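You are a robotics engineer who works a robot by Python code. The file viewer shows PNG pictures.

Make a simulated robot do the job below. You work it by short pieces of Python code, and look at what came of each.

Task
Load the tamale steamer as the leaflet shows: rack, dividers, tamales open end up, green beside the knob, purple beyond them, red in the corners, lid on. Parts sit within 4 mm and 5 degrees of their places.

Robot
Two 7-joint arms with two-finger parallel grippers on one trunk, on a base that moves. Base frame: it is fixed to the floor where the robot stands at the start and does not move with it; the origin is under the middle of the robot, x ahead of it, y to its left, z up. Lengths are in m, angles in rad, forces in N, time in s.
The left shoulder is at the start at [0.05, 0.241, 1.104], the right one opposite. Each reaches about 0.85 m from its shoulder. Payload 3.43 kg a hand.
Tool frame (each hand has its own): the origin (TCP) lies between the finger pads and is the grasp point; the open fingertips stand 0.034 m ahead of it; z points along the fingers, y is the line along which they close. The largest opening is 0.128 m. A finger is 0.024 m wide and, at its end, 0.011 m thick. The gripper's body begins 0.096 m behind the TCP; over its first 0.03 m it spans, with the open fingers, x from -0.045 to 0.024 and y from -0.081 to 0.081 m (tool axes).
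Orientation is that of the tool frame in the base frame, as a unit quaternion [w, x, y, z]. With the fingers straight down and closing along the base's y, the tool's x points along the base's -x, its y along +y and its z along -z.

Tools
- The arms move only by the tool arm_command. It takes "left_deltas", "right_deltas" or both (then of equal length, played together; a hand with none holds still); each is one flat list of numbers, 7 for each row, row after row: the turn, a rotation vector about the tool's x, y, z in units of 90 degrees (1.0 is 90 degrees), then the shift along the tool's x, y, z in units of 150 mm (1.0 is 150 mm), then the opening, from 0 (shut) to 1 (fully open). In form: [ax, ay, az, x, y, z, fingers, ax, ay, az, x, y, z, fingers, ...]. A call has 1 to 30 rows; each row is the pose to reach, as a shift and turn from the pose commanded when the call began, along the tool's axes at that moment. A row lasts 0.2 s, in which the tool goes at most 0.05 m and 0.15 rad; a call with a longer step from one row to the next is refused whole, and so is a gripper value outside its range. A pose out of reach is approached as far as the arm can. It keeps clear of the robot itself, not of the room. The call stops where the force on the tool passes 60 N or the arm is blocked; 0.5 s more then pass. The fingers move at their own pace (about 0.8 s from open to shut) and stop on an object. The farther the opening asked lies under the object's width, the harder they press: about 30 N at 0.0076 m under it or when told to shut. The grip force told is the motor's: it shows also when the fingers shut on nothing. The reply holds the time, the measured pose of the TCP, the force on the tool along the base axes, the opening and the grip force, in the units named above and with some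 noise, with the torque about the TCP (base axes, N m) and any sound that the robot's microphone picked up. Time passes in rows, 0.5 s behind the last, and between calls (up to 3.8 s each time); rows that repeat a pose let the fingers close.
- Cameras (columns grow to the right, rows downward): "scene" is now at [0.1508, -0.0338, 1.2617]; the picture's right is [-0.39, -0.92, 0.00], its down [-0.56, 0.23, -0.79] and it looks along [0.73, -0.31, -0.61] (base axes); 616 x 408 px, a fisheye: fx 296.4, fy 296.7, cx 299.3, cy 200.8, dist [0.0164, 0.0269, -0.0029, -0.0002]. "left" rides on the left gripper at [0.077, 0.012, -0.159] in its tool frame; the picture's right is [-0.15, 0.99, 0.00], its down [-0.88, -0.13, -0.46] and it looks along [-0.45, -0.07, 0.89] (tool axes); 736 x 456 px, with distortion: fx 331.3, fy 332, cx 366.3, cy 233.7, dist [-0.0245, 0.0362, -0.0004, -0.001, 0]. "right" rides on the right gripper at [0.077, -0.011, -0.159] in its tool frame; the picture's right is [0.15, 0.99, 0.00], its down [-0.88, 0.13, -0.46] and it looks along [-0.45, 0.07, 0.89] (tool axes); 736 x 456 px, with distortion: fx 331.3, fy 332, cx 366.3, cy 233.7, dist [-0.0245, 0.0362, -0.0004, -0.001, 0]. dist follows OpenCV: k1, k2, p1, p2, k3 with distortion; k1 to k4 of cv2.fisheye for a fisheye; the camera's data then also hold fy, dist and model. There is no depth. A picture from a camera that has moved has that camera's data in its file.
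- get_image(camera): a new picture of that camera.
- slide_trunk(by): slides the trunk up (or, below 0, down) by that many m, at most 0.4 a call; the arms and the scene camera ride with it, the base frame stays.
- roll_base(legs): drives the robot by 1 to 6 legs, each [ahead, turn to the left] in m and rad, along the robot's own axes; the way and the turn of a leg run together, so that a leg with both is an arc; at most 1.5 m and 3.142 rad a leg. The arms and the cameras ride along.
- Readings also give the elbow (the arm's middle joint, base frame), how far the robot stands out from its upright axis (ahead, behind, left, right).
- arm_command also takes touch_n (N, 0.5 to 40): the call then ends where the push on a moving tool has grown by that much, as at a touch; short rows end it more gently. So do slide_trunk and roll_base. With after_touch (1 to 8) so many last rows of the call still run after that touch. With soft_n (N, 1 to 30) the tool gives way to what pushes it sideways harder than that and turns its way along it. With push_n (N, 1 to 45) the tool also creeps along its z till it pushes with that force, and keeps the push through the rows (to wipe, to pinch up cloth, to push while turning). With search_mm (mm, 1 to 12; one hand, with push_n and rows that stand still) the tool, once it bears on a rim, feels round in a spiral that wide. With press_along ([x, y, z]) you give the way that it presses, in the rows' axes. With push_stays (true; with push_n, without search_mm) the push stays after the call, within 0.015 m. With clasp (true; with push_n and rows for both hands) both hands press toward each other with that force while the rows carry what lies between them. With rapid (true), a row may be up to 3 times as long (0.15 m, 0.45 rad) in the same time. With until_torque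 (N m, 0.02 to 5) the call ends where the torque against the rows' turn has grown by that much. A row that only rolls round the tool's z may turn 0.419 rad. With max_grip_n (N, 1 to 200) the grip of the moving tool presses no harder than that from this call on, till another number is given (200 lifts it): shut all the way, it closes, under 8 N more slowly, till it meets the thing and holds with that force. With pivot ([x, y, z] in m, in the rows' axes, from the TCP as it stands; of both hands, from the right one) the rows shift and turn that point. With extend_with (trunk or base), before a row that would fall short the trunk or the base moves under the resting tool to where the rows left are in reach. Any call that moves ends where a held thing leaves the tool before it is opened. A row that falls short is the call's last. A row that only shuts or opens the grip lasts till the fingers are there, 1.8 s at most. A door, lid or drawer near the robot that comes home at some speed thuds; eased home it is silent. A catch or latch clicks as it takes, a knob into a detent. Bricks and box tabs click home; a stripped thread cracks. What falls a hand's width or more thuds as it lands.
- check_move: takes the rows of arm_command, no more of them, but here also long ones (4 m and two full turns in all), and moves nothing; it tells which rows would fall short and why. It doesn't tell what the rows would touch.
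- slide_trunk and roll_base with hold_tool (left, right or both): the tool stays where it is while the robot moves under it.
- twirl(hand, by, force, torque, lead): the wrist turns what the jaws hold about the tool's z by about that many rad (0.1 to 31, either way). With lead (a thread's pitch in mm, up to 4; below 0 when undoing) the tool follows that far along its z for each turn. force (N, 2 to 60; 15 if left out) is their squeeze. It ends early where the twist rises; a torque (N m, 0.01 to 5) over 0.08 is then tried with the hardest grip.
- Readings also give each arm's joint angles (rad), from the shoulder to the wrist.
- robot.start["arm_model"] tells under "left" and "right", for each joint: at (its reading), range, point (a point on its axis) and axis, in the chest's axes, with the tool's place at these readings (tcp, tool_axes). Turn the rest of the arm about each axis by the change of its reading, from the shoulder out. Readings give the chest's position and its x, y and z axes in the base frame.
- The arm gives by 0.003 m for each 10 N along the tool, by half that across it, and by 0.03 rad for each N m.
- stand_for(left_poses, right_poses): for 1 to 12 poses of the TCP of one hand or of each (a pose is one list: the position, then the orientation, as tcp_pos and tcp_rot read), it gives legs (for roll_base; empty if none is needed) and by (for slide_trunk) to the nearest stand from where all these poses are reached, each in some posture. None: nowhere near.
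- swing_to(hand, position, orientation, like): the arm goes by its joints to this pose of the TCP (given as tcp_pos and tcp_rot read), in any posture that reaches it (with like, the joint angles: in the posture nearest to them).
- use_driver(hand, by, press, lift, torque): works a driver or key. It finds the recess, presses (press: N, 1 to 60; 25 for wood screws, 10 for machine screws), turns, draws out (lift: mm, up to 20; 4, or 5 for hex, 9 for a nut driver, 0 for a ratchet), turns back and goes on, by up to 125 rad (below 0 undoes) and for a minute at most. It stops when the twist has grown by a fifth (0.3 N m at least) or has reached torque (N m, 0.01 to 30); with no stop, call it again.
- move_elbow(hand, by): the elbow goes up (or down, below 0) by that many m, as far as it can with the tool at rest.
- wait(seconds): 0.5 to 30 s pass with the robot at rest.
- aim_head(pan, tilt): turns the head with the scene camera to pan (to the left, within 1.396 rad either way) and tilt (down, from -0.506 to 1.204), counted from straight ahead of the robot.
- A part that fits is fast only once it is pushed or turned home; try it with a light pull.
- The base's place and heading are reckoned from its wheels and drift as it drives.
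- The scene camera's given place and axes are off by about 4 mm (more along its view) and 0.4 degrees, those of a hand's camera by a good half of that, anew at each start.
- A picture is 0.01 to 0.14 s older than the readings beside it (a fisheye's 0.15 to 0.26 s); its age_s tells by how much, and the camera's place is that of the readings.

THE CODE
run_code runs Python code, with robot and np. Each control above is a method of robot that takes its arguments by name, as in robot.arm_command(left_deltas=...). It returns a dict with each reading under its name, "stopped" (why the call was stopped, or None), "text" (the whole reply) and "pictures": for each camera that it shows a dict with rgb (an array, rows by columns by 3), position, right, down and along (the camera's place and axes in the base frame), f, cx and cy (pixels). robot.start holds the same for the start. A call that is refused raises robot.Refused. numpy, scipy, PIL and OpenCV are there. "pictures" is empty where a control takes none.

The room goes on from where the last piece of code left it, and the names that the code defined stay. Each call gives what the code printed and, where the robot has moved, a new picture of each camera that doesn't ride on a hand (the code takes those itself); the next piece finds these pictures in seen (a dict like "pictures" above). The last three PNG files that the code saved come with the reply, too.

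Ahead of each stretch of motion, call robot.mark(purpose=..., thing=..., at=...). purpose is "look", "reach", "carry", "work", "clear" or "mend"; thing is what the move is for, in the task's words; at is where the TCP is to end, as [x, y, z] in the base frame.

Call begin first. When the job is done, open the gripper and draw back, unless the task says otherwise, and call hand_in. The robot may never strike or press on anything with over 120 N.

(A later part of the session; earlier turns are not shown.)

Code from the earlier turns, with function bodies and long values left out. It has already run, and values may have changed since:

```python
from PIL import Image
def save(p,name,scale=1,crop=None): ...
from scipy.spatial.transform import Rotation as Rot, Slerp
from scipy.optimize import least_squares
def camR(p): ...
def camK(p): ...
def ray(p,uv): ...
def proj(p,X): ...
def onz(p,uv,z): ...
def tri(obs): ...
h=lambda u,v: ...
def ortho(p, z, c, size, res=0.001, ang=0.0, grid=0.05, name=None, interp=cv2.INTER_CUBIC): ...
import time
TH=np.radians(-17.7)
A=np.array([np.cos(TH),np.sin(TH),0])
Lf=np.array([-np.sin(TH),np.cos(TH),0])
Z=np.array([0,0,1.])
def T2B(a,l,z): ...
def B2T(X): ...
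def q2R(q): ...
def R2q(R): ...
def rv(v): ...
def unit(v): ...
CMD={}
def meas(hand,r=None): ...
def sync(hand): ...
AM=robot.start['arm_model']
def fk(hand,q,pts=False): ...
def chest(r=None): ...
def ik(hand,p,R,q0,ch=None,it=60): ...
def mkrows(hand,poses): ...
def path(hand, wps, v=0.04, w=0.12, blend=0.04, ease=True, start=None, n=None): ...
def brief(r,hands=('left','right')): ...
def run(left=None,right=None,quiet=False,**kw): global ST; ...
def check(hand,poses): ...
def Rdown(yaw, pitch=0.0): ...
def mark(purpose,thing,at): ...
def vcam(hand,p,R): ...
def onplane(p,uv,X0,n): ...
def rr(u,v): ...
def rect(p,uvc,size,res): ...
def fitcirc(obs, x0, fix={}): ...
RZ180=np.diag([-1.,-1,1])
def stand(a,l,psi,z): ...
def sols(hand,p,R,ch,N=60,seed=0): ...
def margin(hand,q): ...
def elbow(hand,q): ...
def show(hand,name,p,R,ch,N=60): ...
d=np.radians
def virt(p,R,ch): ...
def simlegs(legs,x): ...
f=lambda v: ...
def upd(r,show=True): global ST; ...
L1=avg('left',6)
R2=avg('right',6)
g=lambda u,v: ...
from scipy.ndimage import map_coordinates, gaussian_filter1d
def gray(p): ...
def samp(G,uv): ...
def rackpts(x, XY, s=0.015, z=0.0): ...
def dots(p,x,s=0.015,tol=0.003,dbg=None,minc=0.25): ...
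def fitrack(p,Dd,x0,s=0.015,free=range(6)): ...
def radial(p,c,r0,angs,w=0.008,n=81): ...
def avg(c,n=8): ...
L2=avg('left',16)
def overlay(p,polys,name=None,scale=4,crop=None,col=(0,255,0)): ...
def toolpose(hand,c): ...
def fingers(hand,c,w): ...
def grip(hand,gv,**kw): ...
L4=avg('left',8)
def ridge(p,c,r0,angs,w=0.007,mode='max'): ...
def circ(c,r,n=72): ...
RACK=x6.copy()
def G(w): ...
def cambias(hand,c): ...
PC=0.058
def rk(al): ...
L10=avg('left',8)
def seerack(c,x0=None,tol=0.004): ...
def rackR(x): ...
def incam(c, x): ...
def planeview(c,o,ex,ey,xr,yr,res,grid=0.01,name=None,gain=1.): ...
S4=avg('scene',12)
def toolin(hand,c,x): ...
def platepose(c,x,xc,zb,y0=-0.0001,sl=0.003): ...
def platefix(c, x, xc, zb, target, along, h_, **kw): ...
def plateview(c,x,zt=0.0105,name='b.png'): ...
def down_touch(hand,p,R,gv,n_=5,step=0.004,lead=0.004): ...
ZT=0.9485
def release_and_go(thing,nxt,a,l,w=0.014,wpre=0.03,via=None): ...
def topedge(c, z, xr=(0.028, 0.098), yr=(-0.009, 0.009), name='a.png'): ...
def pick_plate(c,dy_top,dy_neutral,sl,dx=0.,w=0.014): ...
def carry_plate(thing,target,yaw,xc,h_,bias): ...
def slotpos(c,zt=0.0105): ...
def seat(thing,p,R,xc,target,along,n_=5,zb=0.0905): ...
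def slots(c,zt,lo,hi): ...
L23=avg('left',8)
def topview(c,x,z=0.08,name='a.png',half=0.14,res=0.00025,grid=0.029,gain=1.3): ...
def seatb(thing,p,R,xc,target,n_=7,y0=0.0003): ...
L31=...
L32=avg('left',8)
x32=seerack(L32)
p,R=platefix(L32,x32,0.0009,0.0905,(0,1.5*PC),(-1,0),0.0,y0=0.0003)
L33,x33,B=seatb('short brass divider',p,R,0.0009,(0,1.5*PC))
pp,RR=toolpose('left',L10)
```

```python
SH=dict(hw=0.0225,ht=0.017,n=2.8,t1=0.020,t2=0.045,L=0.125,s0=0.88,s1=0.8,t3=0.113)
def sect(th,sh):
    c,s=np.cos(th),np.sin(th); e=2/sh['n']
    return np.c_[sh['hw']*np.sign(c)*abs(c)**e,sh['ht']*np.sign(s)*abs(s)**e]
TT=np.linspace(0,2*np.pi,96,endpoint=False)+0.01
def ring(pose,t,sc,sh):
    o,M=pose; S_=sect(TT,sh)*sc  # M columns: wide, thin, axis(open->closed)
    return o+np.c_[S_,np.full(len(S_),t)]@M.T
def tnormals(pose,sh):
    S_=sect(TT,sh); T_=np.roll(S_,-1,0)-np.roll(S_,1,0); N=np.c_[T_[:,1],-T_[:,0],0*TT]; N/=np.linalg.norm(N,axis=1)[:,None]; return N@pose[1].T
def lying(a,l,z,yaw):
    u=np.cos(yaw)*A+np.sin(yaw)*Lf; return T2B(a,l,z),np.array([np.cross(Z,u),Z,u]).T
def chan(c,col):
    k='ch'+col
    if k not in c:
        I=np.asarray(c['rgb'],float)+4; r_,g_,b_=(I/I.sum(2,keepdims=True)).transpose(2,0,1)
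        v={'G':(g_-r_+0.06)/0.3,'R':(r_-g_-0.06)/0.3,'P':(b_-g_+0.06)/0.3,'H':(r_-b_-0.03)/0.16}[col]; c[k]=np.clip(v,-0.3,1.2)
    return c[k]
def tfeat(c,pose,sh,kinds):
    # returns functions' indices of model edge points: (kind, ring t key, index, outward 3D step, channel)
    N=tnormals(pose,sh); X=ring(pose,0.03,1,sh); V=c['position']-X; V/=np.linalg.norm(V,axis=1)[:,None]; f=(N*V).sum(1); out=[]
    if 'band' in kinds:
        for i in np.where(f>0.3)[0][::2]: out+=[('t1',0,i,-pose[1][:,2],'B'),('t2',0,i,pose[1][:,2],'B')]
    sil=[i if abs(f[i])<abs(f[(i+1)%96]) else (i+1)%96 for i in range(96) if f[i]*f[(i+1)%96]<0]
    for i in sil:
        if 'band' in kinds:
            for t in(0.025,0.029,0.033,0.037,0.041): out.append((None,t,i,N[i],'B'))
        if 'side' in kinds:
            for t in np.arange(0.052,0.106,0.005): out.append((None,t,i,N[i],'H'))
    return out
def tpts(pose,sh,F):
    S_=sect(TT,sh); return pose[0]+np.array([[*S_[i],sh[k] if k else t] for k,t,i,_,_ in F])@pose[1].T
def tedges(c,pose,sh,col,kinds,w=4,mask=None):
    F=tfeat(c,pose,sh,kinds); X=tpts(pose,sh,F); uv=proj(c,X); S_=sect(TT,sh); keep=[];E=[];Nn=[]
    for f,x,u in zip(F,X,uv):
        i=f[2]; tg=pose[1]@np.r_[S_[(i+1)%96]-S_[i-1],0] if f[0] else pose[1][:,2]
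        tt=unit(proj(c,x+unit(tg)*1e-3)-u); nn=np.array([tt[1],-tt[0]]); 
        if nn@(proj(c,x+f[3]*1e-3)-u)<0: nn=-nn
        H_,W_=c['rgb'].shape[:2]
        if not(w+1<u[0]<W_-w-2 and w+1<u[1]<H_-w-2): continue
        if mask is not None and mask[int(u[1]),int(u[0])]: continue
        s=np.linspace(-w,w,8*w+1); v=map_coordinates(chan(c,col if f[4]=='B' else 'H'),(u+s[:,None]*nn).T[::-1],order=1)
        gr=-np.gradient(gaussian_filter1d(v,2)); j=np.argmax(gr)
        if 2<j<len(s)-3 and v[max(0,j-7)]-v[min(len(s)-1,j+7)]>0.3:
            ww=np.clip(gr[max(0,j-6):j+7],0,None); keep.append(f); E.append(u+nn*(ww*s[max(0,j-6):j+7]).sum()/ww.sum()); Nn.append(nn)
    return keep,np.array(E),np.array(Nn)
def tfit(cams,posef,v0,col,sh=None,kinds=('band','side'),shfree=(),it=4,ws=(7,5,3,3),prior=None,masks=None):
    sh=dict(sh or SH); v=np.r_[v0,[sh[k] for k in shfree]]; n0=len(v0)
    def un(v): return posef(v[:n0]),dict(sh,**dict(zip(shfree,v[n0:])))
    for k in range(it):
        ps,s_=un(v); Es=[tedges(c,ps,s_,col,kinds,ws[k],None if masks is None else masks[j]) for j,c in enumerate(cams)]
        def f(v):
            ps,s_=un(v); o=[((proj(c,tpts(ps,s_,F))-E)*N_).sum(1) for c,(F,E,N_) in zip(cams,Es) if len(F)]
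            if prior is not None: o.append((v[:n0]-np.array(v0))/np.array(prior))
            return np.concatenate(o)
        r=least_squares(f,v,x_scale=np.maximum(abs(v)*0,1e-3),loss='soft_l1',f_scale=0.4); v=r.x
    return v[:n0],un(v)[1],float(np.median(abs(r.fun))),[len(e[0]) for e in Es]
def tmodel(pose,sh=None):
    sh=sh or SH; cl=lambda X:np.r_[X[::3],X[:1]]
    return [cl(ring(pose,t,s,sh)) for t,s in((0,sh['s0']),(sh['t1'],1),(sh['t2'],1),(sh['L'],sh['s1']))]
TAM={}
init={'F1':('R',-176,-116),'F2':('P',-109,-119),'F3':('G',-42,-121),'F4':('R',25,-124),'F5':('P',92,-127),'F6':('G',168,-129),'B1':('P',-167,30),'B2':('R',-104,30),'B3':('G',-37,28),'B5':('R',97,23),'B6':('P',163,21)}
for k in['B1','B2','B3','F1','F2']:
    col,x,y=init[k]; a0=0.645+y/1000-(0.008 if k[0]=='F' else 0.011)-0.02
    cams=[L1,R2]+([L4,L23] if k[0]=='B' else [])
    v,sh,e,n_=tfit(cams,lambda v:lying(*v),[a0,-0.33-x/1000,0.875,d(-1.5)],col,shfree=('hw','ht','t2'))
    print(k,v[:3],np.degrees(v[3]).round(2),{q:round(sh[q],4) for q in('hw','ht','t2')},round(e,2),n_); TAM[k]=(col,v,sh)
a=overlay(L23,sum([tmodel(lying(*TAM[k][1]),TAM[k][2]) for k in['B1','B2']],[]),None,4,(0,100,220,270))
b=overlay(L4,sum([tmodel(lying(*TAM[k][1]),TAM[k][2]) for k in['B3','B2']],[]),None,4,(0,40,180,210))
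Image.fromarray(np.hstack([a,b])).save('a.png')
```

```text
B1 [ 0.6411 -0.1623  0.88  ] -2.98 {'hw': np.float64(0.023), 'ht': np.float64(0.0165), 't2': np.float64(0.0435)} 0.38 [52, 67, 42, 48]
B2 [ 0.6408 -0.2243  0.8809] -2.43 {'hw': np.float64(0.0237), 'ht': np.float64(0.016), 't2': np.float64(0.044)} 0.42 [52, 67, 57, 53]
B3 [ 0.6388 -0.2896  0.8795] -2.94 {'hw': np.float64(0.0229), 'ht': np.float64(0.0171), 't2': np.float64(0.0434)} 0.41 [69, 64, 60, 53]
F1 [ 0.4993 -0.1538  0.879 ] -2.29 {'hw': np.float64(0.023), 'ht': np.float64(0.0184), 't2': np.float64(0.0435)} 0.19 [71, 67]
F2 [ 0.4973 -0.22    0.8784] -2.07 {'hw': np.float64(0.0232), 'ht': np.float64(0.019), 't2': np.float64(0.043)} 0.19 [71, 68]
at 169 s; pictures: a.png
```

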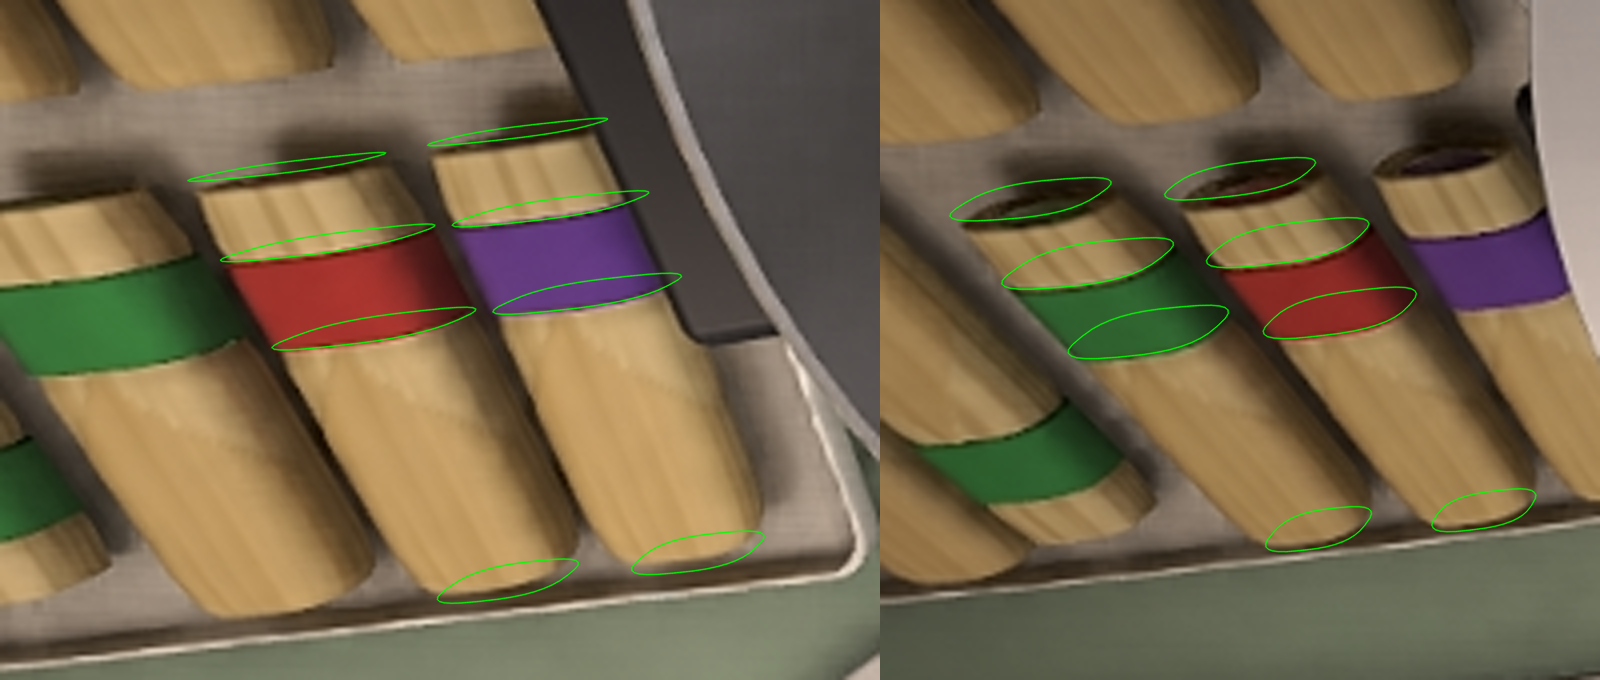

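```python
SH.update(hw=0.0228,ht=0.0175,t1=0.0175,t2=0.0412,L=0.120,t3=0.11)
TAM={}
for k,(col,x,y) in list(init.items())+[('B4',('G',42,84))]:
    a0=0.645+y/1000-(0.008 if k[0]=='F' else 0.011)-0.0175; yw=d(-2)
    if k=='B4': a0=0.645+0.084-0.013+0.029; yw=d(178)
    v,sh,e,n_=tfit([L1,R2],lambda v:lying(v[0],v[1],0.8795,v[2]),[a0,-0.33-x/1000,yw],col)
    TAM[k]=(col,np.r_[v[:2],0.8795,v[2]]); print(k,col,v[:2],np.degrees(v[2]).round(1),round(e,2),n_)
def pickpose(v,phi,tc=0.021,dep=0.0135):
    o,M=lying(*v); R=Rdown(v[3],phi); st=(dep-0.012*np.sin(phi))/np.cos(phi); st=min(st,0.012)
    return o+M[:,2]*tc-(0.034-st)*R[:,2],R
def placepose(cell,psi,phi,v,pk,Rk,h_=0.):
    o,M=lying(*v); Rp=Rdown(RACK[3]+psi,np.pi/2-phi)@RZ180
    top=rk((cell[0],cell[1],SH['L']+h_)); return top-Rp@(Rk.T@(o-pk)),Rp
PO=0.1138
PLAN=[('F3',(-PC,0),180,68),('F6',(0,-PC),270,68),('B3',(0,PC),90,57),('F3',(PC,0),360,68),
      ('F1',(-PC,-PC),180,68),('F4',(-PC,PC),90,68),('B2',(PC,-PC),270,57),('B5',(PC,PC),360,57),
      ('F2',(-PO,0),180,68),('F5',(0,PO),90,68),('B1',(0,-PO),270,57),('B6',(PO,0),360,57)]
def cycle(k,cell,psi,phi):
    v=TAM[k][1]; phi=d(phi); pk,Rk=pickpose(v,phi); pl,Rp=placepose(cell,d(psi),phi,v,pk,Rk)
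    Rm=lambda s,t:rv(Z*d(psi-180)*s)@Rk@rv([0,-np.pi/2*t,0])
    up=pl+Z*0.155
    return [(pk+Z*0.08,Rk,.5),(pk,Rk,.5),(pk+Z*0.07,Rk,.3),(pk+Z*0.19+(up-pk)*[.2,.2,0],Rm(.3,.4),.3),(np.r_[(pk+0.6*(up-pk))[:2],up[2]],Rm(.7,.8),.3),(up,Rp,.3),(pl,Rp,.3)]
w=cycle(*PLAN[0]); print(np.degrees(Rot.from_matrix(w[-1][1].T@w[0][1]@rv([0,-np.pi/2,0])).magnitude()))
c0_,C0_=chest(); cT=B2T(c0_)
for hd in(-12.8,0,10):
    ch=stand(cT[0],cT[1],hd,cT[2]); print('heading',hd)
    for pl_ in PLAN:
        ps=[virt(p,R,ch)+(g_,) for p,R,g_ in cycle(*pl_)]
        print('  ',pl_[0],pl_[2],check('right',ps)[:260])
```

```text
(1 is at the shoulder); short by 0.005 m and 0.035 rad; another posture of the arm reaches the last pose; with extend_with the robot looks for a place from which the rows are in reach)
   F1 180 right hand would fall short: row 1, 2, 3, 4, 5, 6 (row 1: joint 4 at its end (1 is at the shoulder); short by 0.178 m and 0.593 rad; another posture of the arm reaches the last pose; with extend_with the robot looks for a place from which the rows are in reach
   F4 90 right hand would fall short: row 2, 6, 7 (row 2: joint 3 at its end (1 is at the shoulder); short by 0.034 m and 0.0 rad; another posture of the arm reaches the last pose; with extend_with the robot looks for a place from which the rows are in reach)
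   B2 270 right hand would fall short: row 4, 5, 6, 7 (row 4: joint 1, 7 at its end (1 is at the shoulder); short by 0.014 m and 0.087 rad; no clear posture reaches the last pose from here; it does with the base 0.2 m ahead and 0.0 to the left; it does with the tool tur
   B5 360 right hand would fall short: row 5, 6, 7 (row 5: joint 6 at its end (1 is at the shoulder); short by 0.134 m and 0.838 rad; the last pose is in reach with the trunk moved by -0.25 m; with extend_with the robot looks for a place from which the rows are in reach
   F2 180 right hand would fall short: row 1, 2, 3, 4, 5, 6, 7 (row 1: joint 4 at its end (1 is at the shoulder); short by 0.147 m and 0.489 rad; another posture of the arm reaches the last pose; with extend_with the robot looks for a place from which the rows are in re
   F5 90 right hand would fall short: row 2, 6, 7 (row 2: joint 3, 5 at its end (1 is at the shoulder); short by 0.032 m and 0.0 rad; the last pose is in reach with the trunk moved by -0.15 m; with extend_with the robot looks for a place from which the rows are in reac
   B1 270 right hand would fall short: row 2, 5, 6, 7 (row 2: joint 1, 2 at its end (1 is at the shoulder); short by 0.007 m and 0.0 rad; the last pose is in reach with the trunk moved by -0.1 m; with extend_with the robot looks for a place from which the rows are in re
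   B6 360 right hand would fall short: row 4, 5, 6, 7 (row 4: the arm is stretched; short by 0.014 m and 0.087 rad; another posture of the arm reaches the last pose; with extend_with the robot looks for a place from which the rows are in reach)
heading 0
   F3 180 right hand would fall short: row 1, 6, 7 (row 1: joint 4 at its end (1 is at the shoulder); short by 0.111 m and 0.367 rad; another posture of the arm reaches the last pose; with extend_with the robot looks for a place from which the rows are in reach)
   F6 270 right hand would fall short: row 5, 6 (row 5: joint 2, 3, 5 at its end (1 is at the shoulder); short by 0.068 m and 0.262 rad; another posture of the arm reaches the last pose; with extend_with the robot looks for a place from which the rows are in reach)
   B3 90 right hand would fall short: row 6, 7 (row 6: the arm would meet the robot's body; short by 0.13 m and 2.234 rad; another posture of the arm reaches the last pose; with extend_with the robot looks for a place from which the rows are in reach)
   F3 360 right hand would fall short: row 1, 6, 7 (row 1: joint 4 at its end (1 is at the shoulder); short by 0.111 m and 0.367 rad; another posture of the arm reaches the last pose; with extend_with the robot looks for a place from which the rows are in reach)
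   F1 180 right hand would fall short: row 1, 2, 3, 4, 5, 6 (row 1: joint 4 at its end (1 is at the shoulder); short by 0.177 m and 0.611 rad; another posture of the arm reaches the last pose; with extend_with the robot looks for a place from which the rows are in reach
   F4 90 right hand would fall short: row 5, 6, 7 (row 5: joint 4, 6 at its end (1 is at the shoulder); short by 0.202 m and 0.838 rad; another posture of the arm reaches the last pose; with extend_with the robot looks for a place from which the rows are in reach)
   B2 270 every row is in reach
   B5 360 right hand would fall short: row 4, 5, 6, 7 (row 4: joint 3, 5 at its end (1 is at the shoulder); short by 0.059 m and 0.419 rad; another posture of the arm reaches the last pose; with extend_with the robot looks for a place from which the rows are in reach)
   F2 180 right hand would fall short: row 1, 2, 3, 4, 5, 6 (row 1: joint 4 at its end (1 is at the shoulder); short by 0.16 m and 0.559 rad; another posture of the arm reaches the last pose; with extend_with the robot looks for a place from which the rows are in reach)
   F5 90 right hand would fall short: row 6, 7 (row 6: the arm would meet the robot's body; short by 0.179 m and 2.112 rad; another posture of the arm reaches the last pose; with extend_with the robot looks for a place from which the rows are in reach)
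   B1 270 every row is in reach
   B6 360 right hand would fall short: row 5, 6, 7 (row 5: joint 6 at its end (1 is at the shoulder); short by 0.206 m and 1.257 rad; another posture of the arm reaches the last pose; with extend_with the robot looks for a place from which the rows are in reach)
heading 10
   F3 180 right hand would fall short: row 1, 2, 3, 4, 5, 6, 7 (row 1: joint 4 at its end (1 is at the shoulder); short by 0.154 m and 0.489 rad; another posture of the arm reaches the last pose; with extend_with the robot looks for a place from which the rows are in re
   F6 270 right hand would fall short: row 5, 6 (row 5: joint 2, 5 at its end (1 is at the shoulder); short by 0.191 m and 0.716 rad; another posture of the arm reaches the last pose; with extend_with the robot looks for a place from which the rows are in reach)
   B3 90 right hand would fall short: row 6, 7 (row 6: the arm would meet the robot's body; short by 0.122 m and 2.129 rad; another posture of the arm reaches the last pose; with extend_with the robot looks for a place from which the rows are in reach)
   F3 360 right hand would fall short: row 1, 2, 3, 4, 5, 6, 7 (row 1: joint 4 at its end (1 is at the shoulder); short by 0.154 m and 0.489 rad; another posture of the arm reaches the last pose; with extend_with the robot looks for a place from which the rows are in re
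   F1 180 right hand would fall short: row 1, 2, 3, 4, 5, 6 (row 1: joint 4 at its end (1 is at the shoulder); short by 0.186 m and 0.646 rad; another posture of the arm reaches the last pose; with extend_with the robot looks for a place from which the rows are in reach
   F4 90 right hand would fall short: row 1, 2, 3, 4, 5, 6, 7 (row 1: joint 2 at its end (1 is at the shoulder); short by 0.131 m and 0.384 rad; another posture of the arm reaches the last pose; with extend_with the robot looks for a place from which the rows are in re
   B2 270 every row is in reach
   B5 360 right hand would fall short: row 5, 6 (row 5: joint 1, 3 at its end (1 is at the shoulder); short by 0.202 m and 1.239 rad; another posture of the arm reaches the last pose; with extend_with the robot looks for a place from which the rows are in reach)
   F2 180 right hand would fall short: row 1, 2, 3, 4, 5, 6 (row 1: joint 4 at its end (1 is at the shoulder); short by 0.179 m and 0.611 rad; another posture of the arm reaches the last pose; with extend_with the robot looks for a place from which the rows are in reach
   F5 90 right hand would fall short: row 1, 2, 3, 4, 5, 6, 7 (row 1: joint 2 at its end (1 is at the shoulder); short by 0.136 m and 0.367 rad; another posture of the arm reaches the last pose; with extend_with the robot looks for a place from which the rows are in re
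   B1 270 right hand would fall short: row 5, 6 (row 5: joint 2, 3 at its end (1 is at the shoulder); short by 0.042 m and 0.349 rad; another posture of the arm reaches the last pose; with extend_with the robot looks for a place from which the rows are in reach)
   B6 360 right hand would fall short: row 4, 5, 6 (row 4: joint 1, 3 at its end (1 is at the shoulder); short by 0.005 m and 0.035 rad; another posture of the arm reaches the last pose; with extend_with the robot looks for a place from which the rows are in reach)
at 169 s; pictures: scene
```

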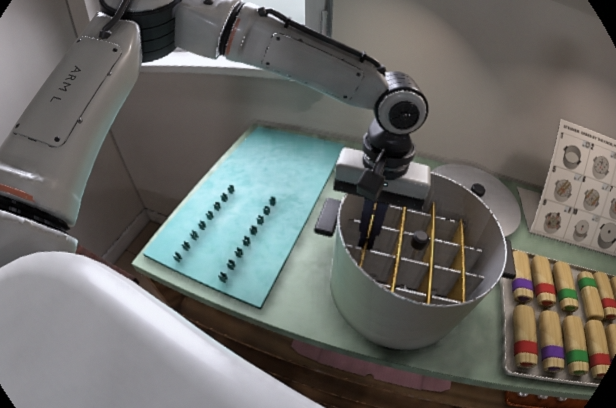

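```python
for k in TAM: print(k,TAM[k][0],TAM[k][1][:2],np.degrees(TAM[k][1][3]).round(1),end=' | ')
Z0={}
for hd in('left','right'):
    p,R,pt,ax=fk(hd,np.zeros(7),True); Z0[hd]=(p,R,pt,ax)
print(); print(Z0['right'][0],'\n',Z0['right'][1].round(3),'\n',Z0['right'][2].round(4),'\n',Z0['right'][3].round(3))
for q4 in(0.035,0.13,0.4,0.6,2.2,2.4,2.513):
    q=np.zeros(7);q[3]=q4; pt=fk('right',q,True)[2]; print(q4,np.linalg.norm(pt[5]-pt[1]).round(3),end='; ')
def rvf(a,t):
    c,s=np.cos(t),np.sin(t); x,y,z=a; C=1-c
    return np.array([[c+x*x*C,x*y*C-z*s,x*z*C+y*s],[y*x*C+z*s,c+y*y*C,y*z*C-x*s],[z*x*C-y*s,z*y*C+x*s,c+z*z*C]])
def fkf(hand,q):
    p0,R0,pt0,ax0=Z0[hand]; R=np.eye(3); t=np.zeros(3); pt=np.empty((7,3)); ax=np.empty((7,3))
    for i in range(7):
        pt[i]=R@pt0[i]+t; ax[i]=R@ax0[i]; Ri=rvf(ax0[i],q[i]); t=t+R@(pt0[i]-Ri@pt0[i]); R=R@Ri
    return R@p0+t,R@R0,pt,ax
def logR(M):
    v=np.array([M[2,1]-M[1,2],M[0,2]-M[2,0],M[1,0]-M[0,1]])/2; s=np.linalg.norm(v); c=(np.trace(M)-1)/2
    return v*(np.arctan2(s,c)/s if s>1e-9 else 1)
def emu(hand,q,poses,ch=None,sub=2,kc=0.0,W=np.ones(7),qref=None):
    c,C=ch or chest(); lo,hi=np.array(AM[hand]['range']).T; q=np.array(q,float); out=[]; errs=[]
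    qref=(lo+hi)/2 if qref is None else qref
    for p,R,*_ in poses:
        p=C.T@(p-c); R=C.T@R
        for k in range(sub+3):
            pp,RR,pt,ax=fkf(hand,q); e=np.r_[p-pp,0.3*logR(R@RR.T)]
            if k>=sub and np.linalg.norm(e)<3e-4: break
            J=np.r_[np.cross(ax,pp-pt).T,0.3*ax.T]; w=W.copy(); e_=e/max(1,sub-k)
            for _ in range(3):
                Jw=J*w; Pi=w[:,None]*(Jw.T@np.linalg.inv(Jw@Jw.T+2e-5*np.eye(6))); dq=Pi@e_
                if kc and k<sub: z_=kc/sub*(qref-q)*(w>0); dq=dq+z_-Pi@(J@z_)
                bad=((q+dq<lo)|(q+dq>hi))&(w>0)
                if not bad.any(): break
                w[bad]=0
            q=np.clip(q+dq*min(1,0.4/max(1e-9,abs(dq).max())),lo,hi)
        out.append(q.copy()); errs.append(np.linalg.norm(e))
    return np.array(out),np.array(errs)
ch0=chest(robot.start); st0=meas('right',robot.start)+(1,)
pa=(T2B(0.82,-0.425,1.07),Rdown(d(-5),d(52)),1); pb=(np.array([0.31,-0.38,1.2]),Rdown(d(10),0),1)
ps1=path('right',[(T2B(0.62,-0.33,1.2),Rdown(d(5),d(28)),1),pa],blend=0.1,start=st0); ps2=path('right',[pb],start=pa)
qa=[-0.857,2.133,0.672,0.946,1.803,-0.684,0.264]; qb=[0.061,2.257,0.515,1.646,2.37,-1.963,0.546]
print()
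for kc in(0,0.01,0.03):
    print(kc,(emu('right',robot.start['right_joint angles'],ps1,ch0,kc=kc)[0][-1]-qa).round(2),(emu('right',qa,ps2,ch0,kc=kc)[0][-1]-qb).round(2),
      (emu('left',L1['q'] if 'q' in L1 else [2.45,0.147,-1.796,0.929,2.342,-2.007,0.862],path('left',[(T2B(0.84,0.483,1.11),Rdown(d(-2),d(20)),1)],start=toolpose('left',L1)+(1,)),kc=kc)[0][-1]-L2['q']).round(2))
```

```text
F1 R [ 0.5018 -0.1538] -2.2 | F2 P [ 0.4995 -0.2198] -2.1 | F3 G [ 0.497  -0.2857] -2.1 | F4 R [ 0.4946 -0.3517] -2.2 | F5 P [ 0.4922 -0.4168] -2.5 | F6 G [ 0.49   -0.4939] -2.7 | B1 P [ 0.6422 -0.1623] -2.9 | B2 R [ 0.6423 -0.2251] -2.1 | B3 G [ 0.6398 -0.2903] -2.4 | B5 R [ 0.6351 -0.4231] -2.4 | B6 P [ 0.6326 -0.4875] -3.0 | B4 G [ 0.7424 -0.3713] 178.2 | 
[ 0.0499 -0.2411 -0.846 ] 
 [[-1. -0. -0.]
 [-0.  1.  0.]
 [ 0.  0. -1.]] 
 [[ 0.05   -0.1767  0.    ]
 [ 0.05   -0.2411  0.    ]
 [ 0.05   -0.2411 -0.093 ]
 [ 0.07   -0.241  -0.31  ]
 [ 0.05   -0.2411 -0.406 ]
 [ 0.0499 -0.2411 -0.61  ]
 [ 0.05   -0.2411 -0.665 ]] 
 [[ 0. -1.  0.]
 [-1.  0.  0.]
 [-0.  0. -1.]
 [-0. -1. -0.]
 [-0.  0. -1.]
 [ 0. -1. -0.]
 [-0.  0. -1.]]
0.035 0.611; 0.13 0.611; 0.4 0.606; 0.6 0.595; 2.2 0.312; 2.4 0.258; 2.513 0.227; 
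0 [-0.01 -0.01  0.02  0.   -0.02 -0.01  0.01] [-0.05 -0.05  0.1  -0.   -0.04 -0.04  0.04] [ 0.02  0.   -0.03  0.01  0.01  0.01  0.  ]
0.01 [ 0.   -0.   -0.01  0.    0.    0.    0.01] [-0.05 -0.05  0.09 -0.   -0.03 -0.04  0.04] [-0.11  0.03  0.19  0.01 -0.11 -0.08  0.01]
0.03 [ 0.02  0.01 -0.04  0.    0.03  0.02  0.  ] [-0.03 -0.03  0.06 -0.   -0.02 -0.03  0.03] [-0.34  0.05  0.56  0.01 -0.28 -0.21  0.01]
at 169 s; pictures: none, as the robot has not moved
```

```python
import os; print(os.cpu_count())
LO,HI=np.array(AM['right']['range']).T
def family(p,R,ch,sw,sg=-1):
    # right arm, swivel sw (0: elbow out to the right/horizontal, negative: down), wrist sign sg
    c,C=ch; p=C.T@(p-c); R=C.T@R; S_=np.array([0.05,-0.2411,0]); Wr=p-0.236*R[:,2]; n_=Wr-S_; D=np.linalg.norm(n_); n_/=D
    qs=np.linspace(0.14,2.513,200); w0=np.c_[0.02-0.02*np.cos(qs)+0.3*np.sin(qs),0*qs,-0.31-0.02*np.sin(qs)-0.3*np.cos(qs)]; Ds=np.linalg.norm(w0,axis=1)
    if not Ds[-1]<=D<=Ds[0]: return None
    q4=np.interp(-D,-Ds,qs); w=unit([0.02-0.02*np.cos(q4)+0.3*np.sin(q4),0,-0.31-0.02*np.sin(q4)-0.3*np.cos(q4)]); e0=np.array([0,0,-1.]); e0=unit(e0-(e0@w)*w)
    o=np.array([-0.3,-1,0.]); o=unit(o-(o@n_)*n_); u=np.cross(o,n_); e=np.cos(sw)*o+np.sin(sw)*u
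    M=np.c_[n_,e,np.cross(n_,e)]@np.c_[w,e0,np.cross(w,e0)].T
    a1,a2,a3=Rot.from_matrix(M).as_euler('YXZ'); q=np.array([-a1,-a2,-a3,q4,0,0,0])
    if q[0]<-1.6: q[0]+=2*np.pi
    M4=M@rvf([0,-1,0],q4); b1,b2,b3=Rot.from_matrix(M4.T@R@np.diag([-1.,1,-1])).as_euler('ZYZ')
    wr=lambda x:(x+np.pi)%(2*np.pi)-np.pi
    q[4:]=[-b1,-b2,-b3] if sg<0 else [wr(-b1+np.pi),b2,wr(-b3+np.pi)]
    return q
def shstand(sa,sl,hd,z=1.229):
    t=d(hd); return stand(sa-0.05*np.cos(t)-0.2411*np.sin(t),sl-0.05*np.sin(t)+0.2411*np.cos(t),hd,z)
def gpose(G_,R,off): return G_-off*R[:,2],R
def carry_wps(k,cell,psi,phi,var=(0.06,0.0,0.3,0.3,0.75,0.75),top=False,v=None,hup=0.152):
    v=TAM[k][1] if v is None else v; phi=d(phi); pk,Rk=pickpose(v,phi); pl,Rp=placepose(cell,d(psi),phi,v,pk,Rk)
    o,M=lying(*v); G0=o+M[:,2]*0.021; off=(G0-pk)@Rk[:,2]; G1=pl+off*Rp[:,2]+Z*hup
    dy=RACK[3]+d(psi-180)-v[3]; F_=RZ180 if top else np.eye(3)
    Rm=lambda s,t:rv(Z*dy*s)@Rk@rv([0,-np.pi/2*t,0])
    fa,fl,s1,t1,s2,t2=var
    Ga=G0+Z*0.045
    g0=B2T(G0); g1=B2T(G1); lb=min(-0.125,g0[1]+0.6*(g1[1]-g0[1])); ab=max(g0[0]+fa,g0[0]+0.7*(g1[0]-g0[0])) if g0[0]<0.6 else g0[0]+0.7*(g1[0]-g0[0])
    Gb=T2B(g0[0]+(fa if g0[0]<0.6 else 0),min(g0[1]+0.25*(lb-g0[1]),-0.17)+fl,1.0); Gc=T2B(ab,lb,g1[2]+0.003)
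    W=[(pk,Rk),gpose(Ga,Rk,off),gpose(Gb,Rm(s1,t1),off),gpose(Gc,Rm(s2,t2),off),(pl+Z*hup,Rp)]
    return [(p,R@F_,0.) for p,R in W],(pl,Rp@F_,0.)
def segdist(a,b,c):
    t=np.clip((c-a)@(b-a)/((b-a)@(b-a)),0,1); return np.linalg.norm(a+t*(b-a)-c)
def score(Q,E,ch):
    m=np.minimum(Q-LO,HI-Q); m[:,3]=np.minimum(HI[3]-Q[:,3],Q[:,3]-0.35); dq=abs(np.diff(Q,axis=0)); clr=1
    for q in Q[::2]:
        p,R,pt,ax=fkf('right',q)
        for a,b in((pt[1]+0.5*(pt[3]-pt[1]),pt[3]),(pt[3],pt[5]),(pt[5],pt[5]+0.13*R[:,2])):
            clr=min(clr,segdist(a,b,np.array([0.05,0,0.16]))-0.17)
            for z in(-0.05,-0.2,-0.35): clr=min(clr,segdist(a,b,np.array([0.0,-0.03,z]))-0.21)
    return dict(m=m.min(),j=int(np.argmin(m.min(0)))+1,vmax=dq.max(),trav=np.linalg.norm(dq,axis=1).sum(),err=E.max(),clr=clr)
def fmt(s): return 'm=%.2f(j%d) vmax=%.2f trav=%.1f err=%.3f clr=%.2f'%(s['m'],s['j'],s['vmax'],s['trav'],s['err'],s['clr'])
def cyc(ch,k,cell,psi,phi,sw,sg=-1,top=False,q0=None,**kw):
    W,pl=carry_wps(k,cell,psi,phi,top=top,**kw)
    q=family(W[0][0],W[0][1],ch,sw,sg) if q0 is None else q0
    if q is None or (q<LO).any() or (q>HI).any(): return None
    ps=path('right',W[1:],start=W[0],blend=0.04,ease=False,v=0.05,w=0.14); ps+=path('right',[pl],start=ps[-1],v=0.08,ease=False)
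    Q,E=emu('right',q,ps,ch,sub=1); Q=np.r_[[q],Q]; return Q,score(Q,E,ch)
ch=shstand(0.19,-0.01,15)
W,pl=carry_wps(*PLAN[0]); q=family(W[0][0],W[0][1],ch,-0.5); print(q,np.linalg.norm(ch[0]+ch[1]@fkf('right',q)[0]-W[0][0]),logR((ch[1]@fkf('right',q)[1]).T@W[0][1]))
t0=time.time()
for pl_ in [PLAN[0],PLAN[1],PLAN[2],PLAN[11]]:
    for sw in(-1.2,-0.8,-0.4,0,0.4):
        r_=cyc(ch,*pl_,sw)
        print(pl_[0],pl_[2],sw,None if r_ is None else (fmt(r_[1]),r_[0][0].round(1),r_[0][-1].round(1)))
print(time.time()-t0)
```

```text
2
[-1.4965  0.8678  0.6106  1.9483 -1.5997 -0.4422  2.794 ] 8.091076625738214e-05 [-0.0001  0.0001  0.0001]
F3 180 -1.2 ('m=0.00(j1) vmax=0.64 trav=11.5 err=0.085 clr=-0.08', array([-1.1,  0.4,  0.8,  1.9,  1.9, -0.2, -1.1]), array([ 1.7,  0.7, -1.8,  1.3,  2. , -1.7,  0.9]))
F3 180 -0.8 None
F3 180 -0.4 None
F3 180 0 None
F3 180 0.4 None
F6 270 -1.2 ('m=0.00(j5) vmax=0.36 trav=6.4 err=0.012 clr=0.11', array([-1. ,  0.8,  0.9,  1.1,  2.7, -0.7, -1.7]), array([-1.1,  2.6,  0.9,  1.5,  1.8, -1.5, -0.5]))
F6 270 -0.8 None
F6 270 -0.4 None
F6 270 0 None
F6 270 0.4 None
B3 90 -1.2 ('m=0.00(j6) vmax=0.90 trav=9.6 err=0.170 clr=-0.06', array([-0.4,  0.6,  0.7,  1.7,  0.9, -0.7, -0.2]), array([ 2. , -0.4,  1.7,  1.5, -1.6, -2. ,  0.8]))
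B3 90 -0.8 ('m=0.00(j6) vmax=0.64 trav=9.4 err=0.170 clr=-0.05', array([-0.7,  0.8,  0.6,  1.7,  0.9, -0.5,  0.1]), array([ 2. , -0.4,  1.7,  1.5, -1.6, -2. ,  0.8]))
B3 90 -0.4 ('m=0.00(j6) vmax=0.38 trav=8.5 err=0.163 clr=-0.01', array([-1. ,  1.1,  0.6,  1.7,  0.6, -0.3,  0.7]), array([ 2. , -0.4,  1.7,  1.4, -1.5, -2. ,  0.9]))
B3 90 0 None
B3 90 0.4 None
B6 360 -1.2 ('m=-0.14(j4) vmax=0.80 trav=4.9 err=0.861 clr=0.12', array([-0.3,  0.9,  0.8,  0.9,  1.7, -0.8, -1. ]), array([ 1.2,  0.4,  0.2,  0.2,  1.8, -1.5, -1.8]))
B6 360 -0.8 ('m=-0.14(j4) vmax=0.52 trav=5.6 err=0.894 clr=0.11', array([-0.5,  1.1,  0.6,  0.9,  2.1, -0.6, -1.1]), array([ 1.1,  0.3,  0.3,  0.2,  1.5, -1.5, -1.4]))
B6 360 -0.4 ('m=-0.14(j4) vmax=0.80 trav=8.5 err=0.832 clr=0.11', array([-0.7,  1.2,  0.4,  0.9,  2.7, -0.5, -1.4]), array([ 1.5,  0.8, -1.6,  1.7,  1. , -1.3, -1.9]))
B6 360 0 None
B6 360 0.4 None
3.6980397701263428
at 169 s; pictures: none, as the robot has not moved
```

```python
SW=d(np.arange(-130,131,10.))
def qclear(q):
    p,R,pt,ax=fkf('right',q); clr=1
    for a,b in((pt[1]+0.5*(pt[3]-pt[1]),pt[3]),(pt[3],pt[5]),(pt[5],pt[5]+0.13*R[:,2])):
        clr=min(clr,segdist(a,b,np.array([0.05,0,0.16]))-0.17)
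        for z in(-0.05,-0.2,-0.35): clr=min(clr,segdist(a,b,np.array([0.0,-0.03,z]))-0.21)
    return clr
def okq(q,mg=0.12): return q is not None and (q>LO+mg).all() and (q<HI-mg).all() and q[3]>0.45 and abs(q[5])>0.3
def cands(P1,P2,ch,sg):
    out=[]
    for sw in SW:
        a=family(P1[0],P1[1],ch,sw,sg)
        if not okq(a): continue
        b=family(P2[0],P2[1],ch,sw,sg)
        if okq(b,0.06) and abs(a-b).max()<0.9 and qclear(a)>0: out.append(a)
    return np.array(out)
CELLS={'G':[((-PC,0),180),((0,-PC),270),((0,PC),90),((PC,0),360)],'R':[((-PC,-PC),180),((-PC,PC),90),((PC,-PC),270),((PC,PC),360)],'P':[((-PO,0),180),((0,PO),90),((0,-PO),270),((PO,0),360)]}
PICKS={'G':['F3','F6','B3','F3'],'R':['F1','F4','B2','B5'],'P':['F2','F5','B1','B6']}
from itertools import permutations
def table(ch,sg,top,phiF=66,phiB=56,verbose=False):
    tot=0;res=[]
    for col in 'GRP':
        Cp={};Cc={}
        for k in set(PICKS[col]):
            W,pl=carry_wps(k,*CELLS[col][0],phiF if k[0]=='F' else phiB,top=top); Cp[k]=cands(W[1],W[0],ch,sg)
        for i,(cell,psi) in enumerate(CELLS[col]):
            for kk,ph in(('F',phiF),('B',phiB)):
                W,pl=carry_wps('F3',cell,psi,ph,top=top); Cc[i,kk]=cands(W[-1],pl,ch,sg)
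        Dm=np.full((4,4),30.)
        for a,k in enumerate(PICKS[col]):
            for i in range(4):
                if len(Cp[k]) and len(Cc[i,k[0]]): Dm[a,i]=np.linalg.norm(Cp[k][:,None]-Cc[i,k[0]][None],axis=2).min()
        pm=min(permutations(range(4)),key=lambda pm:sum(Dm[a,i]**2 for a,i in enumerate(pm)))
        res+=['%s>%d:%.1f'%(k,CELLS[col][i][1],Dm[a,i]) if Dm[a,i]<30 else '%s>%d:%s'%(k,CELLS[col][i][1],'pick' if not len(Cp[k]) else 'place') for a,(k,i) in enumerate(zip(PICKS[col],pm))]
        tot+=sum(Dm[a,i] for a,i in enumerate(pm))
    return tot,' '.join(res)
t0=time.time()
for sa,sl,hd in[(0.19,-0.01,15),(0.19,-0.01,-10),(0.17,-0.03,15),(0.21,-0.045,0)]:
    ch=shstand(sa,sl,hd); print(sa,sl,hd)
    for sg,top in((-1,False),(1,True),(1,False),(-1,True)):
        t,s=table(ch,sg,top); print('  ',sg,top,round(t),s)
print(time.time()-t0)
```

```text
0.19 -0.01 15
   -1 False 73 F3>180:5.0 F6>360:3.6 B3>90:3.7 F3>270:4.4 F1>180:pick F4>270:4.5 B2>90:3.5 B5>360:2.9 F2>180:4.8 F5>270:4.5 B1>90:3.3 B6>360:2.8
   1 True 73 F3>180:5.0 F6>360:3.6 B3>90:3.7 F3>270:4.4 F1>180:pick F4>270:4.5 B2>90:3.5 B5>360:2.9 F2>180:4.8 F5>270:4.5 B1>90:3.4 B6>360:2.8
   1 False 73 F3>180:5.6 F6>90:3.8 B3>360:2.9 F3>270:4.4 F1>180:pick F4>270:4.5 B2>360:2.9 B5>90:3.3 F2>270:4.5 F5>90:3.9 B1>180:4.6 B6>360:2.8
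   -1 True 74 F3>270:4.4 F6>90:3.8 B3>360:2.9 F3>180:6.2 F1>180:pick F4>270:4.5 B2>360:2.9 B5>90:3.3 F2>270:4.5 F5>90:3.9 B1>180:4.6 B6>360:2.8
0.19 -0.01 -10
   -1 False 66 F3>180:4.5 F6>270:3.7 B3>90:3.2 F3>360:3.1 F1>180:pick F4>360:2.9 B2>90:2.7 B5>270:3.4 F2>180:4.3 F5>360:2.9 B1>90:2.6 B6>270:2.6
   1 True 67 F3>180:4.5 F6>270:3.7 B3>90:3.2 F3>360:3.1 F1>180:pick F4>360:2.9 B2>90:3.1 B5>270:3.4 F2>180:4.3 F5>360:2.9 B1>90:3.2 B6>270:2.4
   1 False 68 F3>270:3.8 F6>180:5.8 B3>90:3.2 F3>360:3.1 F1>180:pick F4>360:2.9 B2>90:3.1 B5>270:3.4 F2>360:3.2 F5>90:3.5 B1>180:3.9 B6>270:2.4
   -1 True 68 F3>270:3.8 F6>180:5.8 B3>90:3.2 F3>360:3.1 F1>180:pick F4>360:2.9 B2>90:2.7 B5>270:3.4 F2>360:3.2 F5>90:3.5 B1>180:3.3 B6>270:2.6
0.17 -0.03 15
   -1 False 71 F3>180:4.9 F6>360:3.5 B3>90:3.5 F3>270:4.5 F1>270:pick F4>180:3.4 B2>90:3.4 B5>360:2.9 F2>180:4.7 F5>270:4.4 B1>90:3.2 B6>360:2.7
   1 True 98 F3>270:4.5 F6>360:3.5 B3>90:3.5 F3>180:4.9 F1>270:pick F4>180:3.4 B2>90:3.4 B5>360:2.9 F2>90:4.4 F5>270:4.4 B1>180:pick B6>360:2.7
   1 False 99 F3>180:5.7 F6>90:3.9 B3>360:2.9 F3>270:4.5 F1>180:pick F4>270:4.5 B2>90:3.4 B5>360:2.9 F2>270:4.5 F5>90:4.0 B1>180:pick B6>360:2.7
   -1 True 74 F3>180:6.2 F6>90:3.9 B3>360:2.9 F3>270:4.5 F1>180:pick F4>270:4.5 B2>90:3.4 B5>360:2.9 F2>270:4.5 F5>180:5.8 B1>90:3.2 B6>360:2.7
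0.21 -0.045 0
   -1 False 70 F3>180:4.5 F6>360:3.2 B3>90:3.6 F3>270:4.3 F1>180:pick F4>270:4.2 B2>90:3.4 B5>360:2.8 F2>180:4.5 F5>270:4.2 B1>90:2.6 B6>360:2.6
   1 True 97 F3>180:4.5 F6>360:3.2 B3>90:3.6 F3>270:4.3 F1>180:pick F4>270:4.2 B2>90:3.5 B5>360:2.8 F2>180:4.5 F5>270:4.2 B1>90:pick B6>360:2.6
   1 False 97 F3>180:5.4 F6>90:3.7 B3>360:2.8 F3>270:4.3 F1>180:pick F4>270:4.2 B2>360:2.9 B5>90:3.3 F2>270:4.3 F5>90:3.6 B1>180:pick B6>360:2.6
   -1 True 71 F3>180:5.9 F6>90:3.7 B3>360:2.8 F3>270:4.3 F1>180:pick F4>270:4.2 B2>90:3.4 B5>360:2.8 F2>270:4.3 F5>90:3.6 B1>180:3.4 B6>360:2.6
29.61462664604187
at 169 s; pictures: none, as the robot has not moved
```

```python
print(B2T(c0_+C0_@[0.05,-0.2411,0]))
for sa,sl,hd in[(0.16,-0.051,-12.8),(0.16,-0.02,-12.8),(0.16,0.0,-12.8),(0.14,-0.03,-12.8),(0.14,-0.06,-12.8),(0.18,0.0,-12.8),(0.18,0.02,-12.8),(0.16,-0.01,-25),(0.12,-0.05,-12.8)]:
    ch=shstand(sa,sl,hd); t,s=table(ch,-1,False,70,57); print(sa,sl,hd,round(t),s)
```

```text
[ 0.1591 -0.0535  1.2101]
0.16 -0.051 -12.8 39 F3>180:4.3 F6>360:2.8 B3>90:2.7 F3>270:3.8 F1>180:4.1 F4>270:4.0 B2>90:2.6 B5>360:2.4 F2>180:4.2 F5>360:2.9 B1>90:2.6 B6>270:2.6
0.16 -0.02 -12.8 39 F3>180:4.2 F6>270:3.6 B3>90:3.0 F3>360:3.0 F1>180:4.4 F4>270:3.7 B2>90:2.6 B5>360:2.5 F2>180:4.2 F5>360:2.8 B1>90:2.6 B6>270:2.4
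0.16 0.0 -12.8 38 F3>180:4.2 F6>270:3.5 B3>90:3.0 F3>360:2.9 F1>180:4.4 F4>360:2.9 B2>90:2.6 B5>270:2.7 F2>180:4.2 F5>360:2.8 B1>90:2.6 B6>270:2.4
0.14 -0.03 -12.8 65 F3>180:4.3 F6>270:3.5 B3>90:2.7 F3>360:3.0 F1>180:4.2 F4>270:place B2>90:2.6 B5>360:2.4 F2>180:4.1 F5>360:2.8 B1>90:2.6 B6>270:2.4
0.14 -0.06 -12.8 65 F3>180:4.6 F6>360:2.8 B3>90:2.7 F3>270:3.8 F1>180:4.2 F4>270:place B2>90:2.6 B5>360:2.4 F2>180:4.2 F5>360:2.9 B1>90:2.6 B6>270:2.5
0.18 0.0 -12.8 39 F3>180:4.3 F6>270:3.6 B3>90:3.2 F3>360:3.1 F1>180:4.3 F4>360:2.9 B2>90:2.7 B5>270:2.8 F2>270:3.8 F5>360:2.9 B1>90:2.7 B6>180:3.1
0.18 0.02 -12.8 39 F3>180:4.2 F6>270:3.6 B3>90:3.3 F3>360:3.1 F1>180:4.3 F4>360:2.9 B2>90:2.7 B5>270:2.7 F2>180:4.2 F5>360:2.9 B1>90:2.7 B6>270:2.5
0.16 -0.01 -25 64 F3>180:4.1 F6>270:3.2 B3>90:2.9 F3>360:2.9 F1>270:place F4>180:4.0 B2>90:2.6 B5>360:2.2 F2>180:4.0 F5>360:2.7 B1>90:2.6 B6>270:2.2
0.12 -0.05 -12.8 91 F3>180:place F6>360:2.8 B3>90:2.6 F3>270:3.8 F1>180:4.5 F4>270:place B2>90:2.5 B5>360:2.3 F2>180:4.2 F5>360:2.9 B1>90:2.5 B6>270:2.4
at 169 s; pictures: none, as the robot has not moved
```

```python
p0,R0,_=CMD['left']
pk_=T2B(0.65,0.42,1.26); Rk_=Rdown(d(-90),d(28))
mark('clear','short brass divider',pk_)
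run(left=[(p0,R0,G(0.014))],quiet=True)
ps=path('left',[(p0+Z*0.05,R0,G(0.014)),(np.r_[p0[:2],1.1],R0,G(0.04)),(pk_,Rk_,1)],blend=0.03)
t=check('left',ps); print(t)
if 'every' in t: r=run(left=ps)
L34=avg('left',8); save(L34,'a.png',3,(180,60,580,330))
S6=avg('scene',8)
ch=chest(); print(table(ch,-1,False,70,57))
```

```text
every row is in reach
t=173.8 stopped=None
 left T=[0.6488 0.4209 1.2571] err=[-1.2  0.9 -2.9] mm [-0.02  0.17  0.22] deg F=[ 0.2 -0.6 -0.7] Tq=[-0.01 -0.    0.  ] w=0.1263 gf=0.0 q=[2.323, 1.159, -1.731, 1.501, 2.255, -1.798, -0.791]
  left joints allow a turn about the tool's z of: [2.269, -4.014]
(np.float64(65.94350215205282), 'F3>180:4.5 F6>360:2.9 B3>90:2.7 F3>270:3.9 F1>270:pick F4>180:4.4 B2>90:2.6 B5>360:2.5 F2>180:4.3 F5>360:3.0 B1>90:2.6 B6>270:2.6')
at 174 s; pictures: scene, a.png
```

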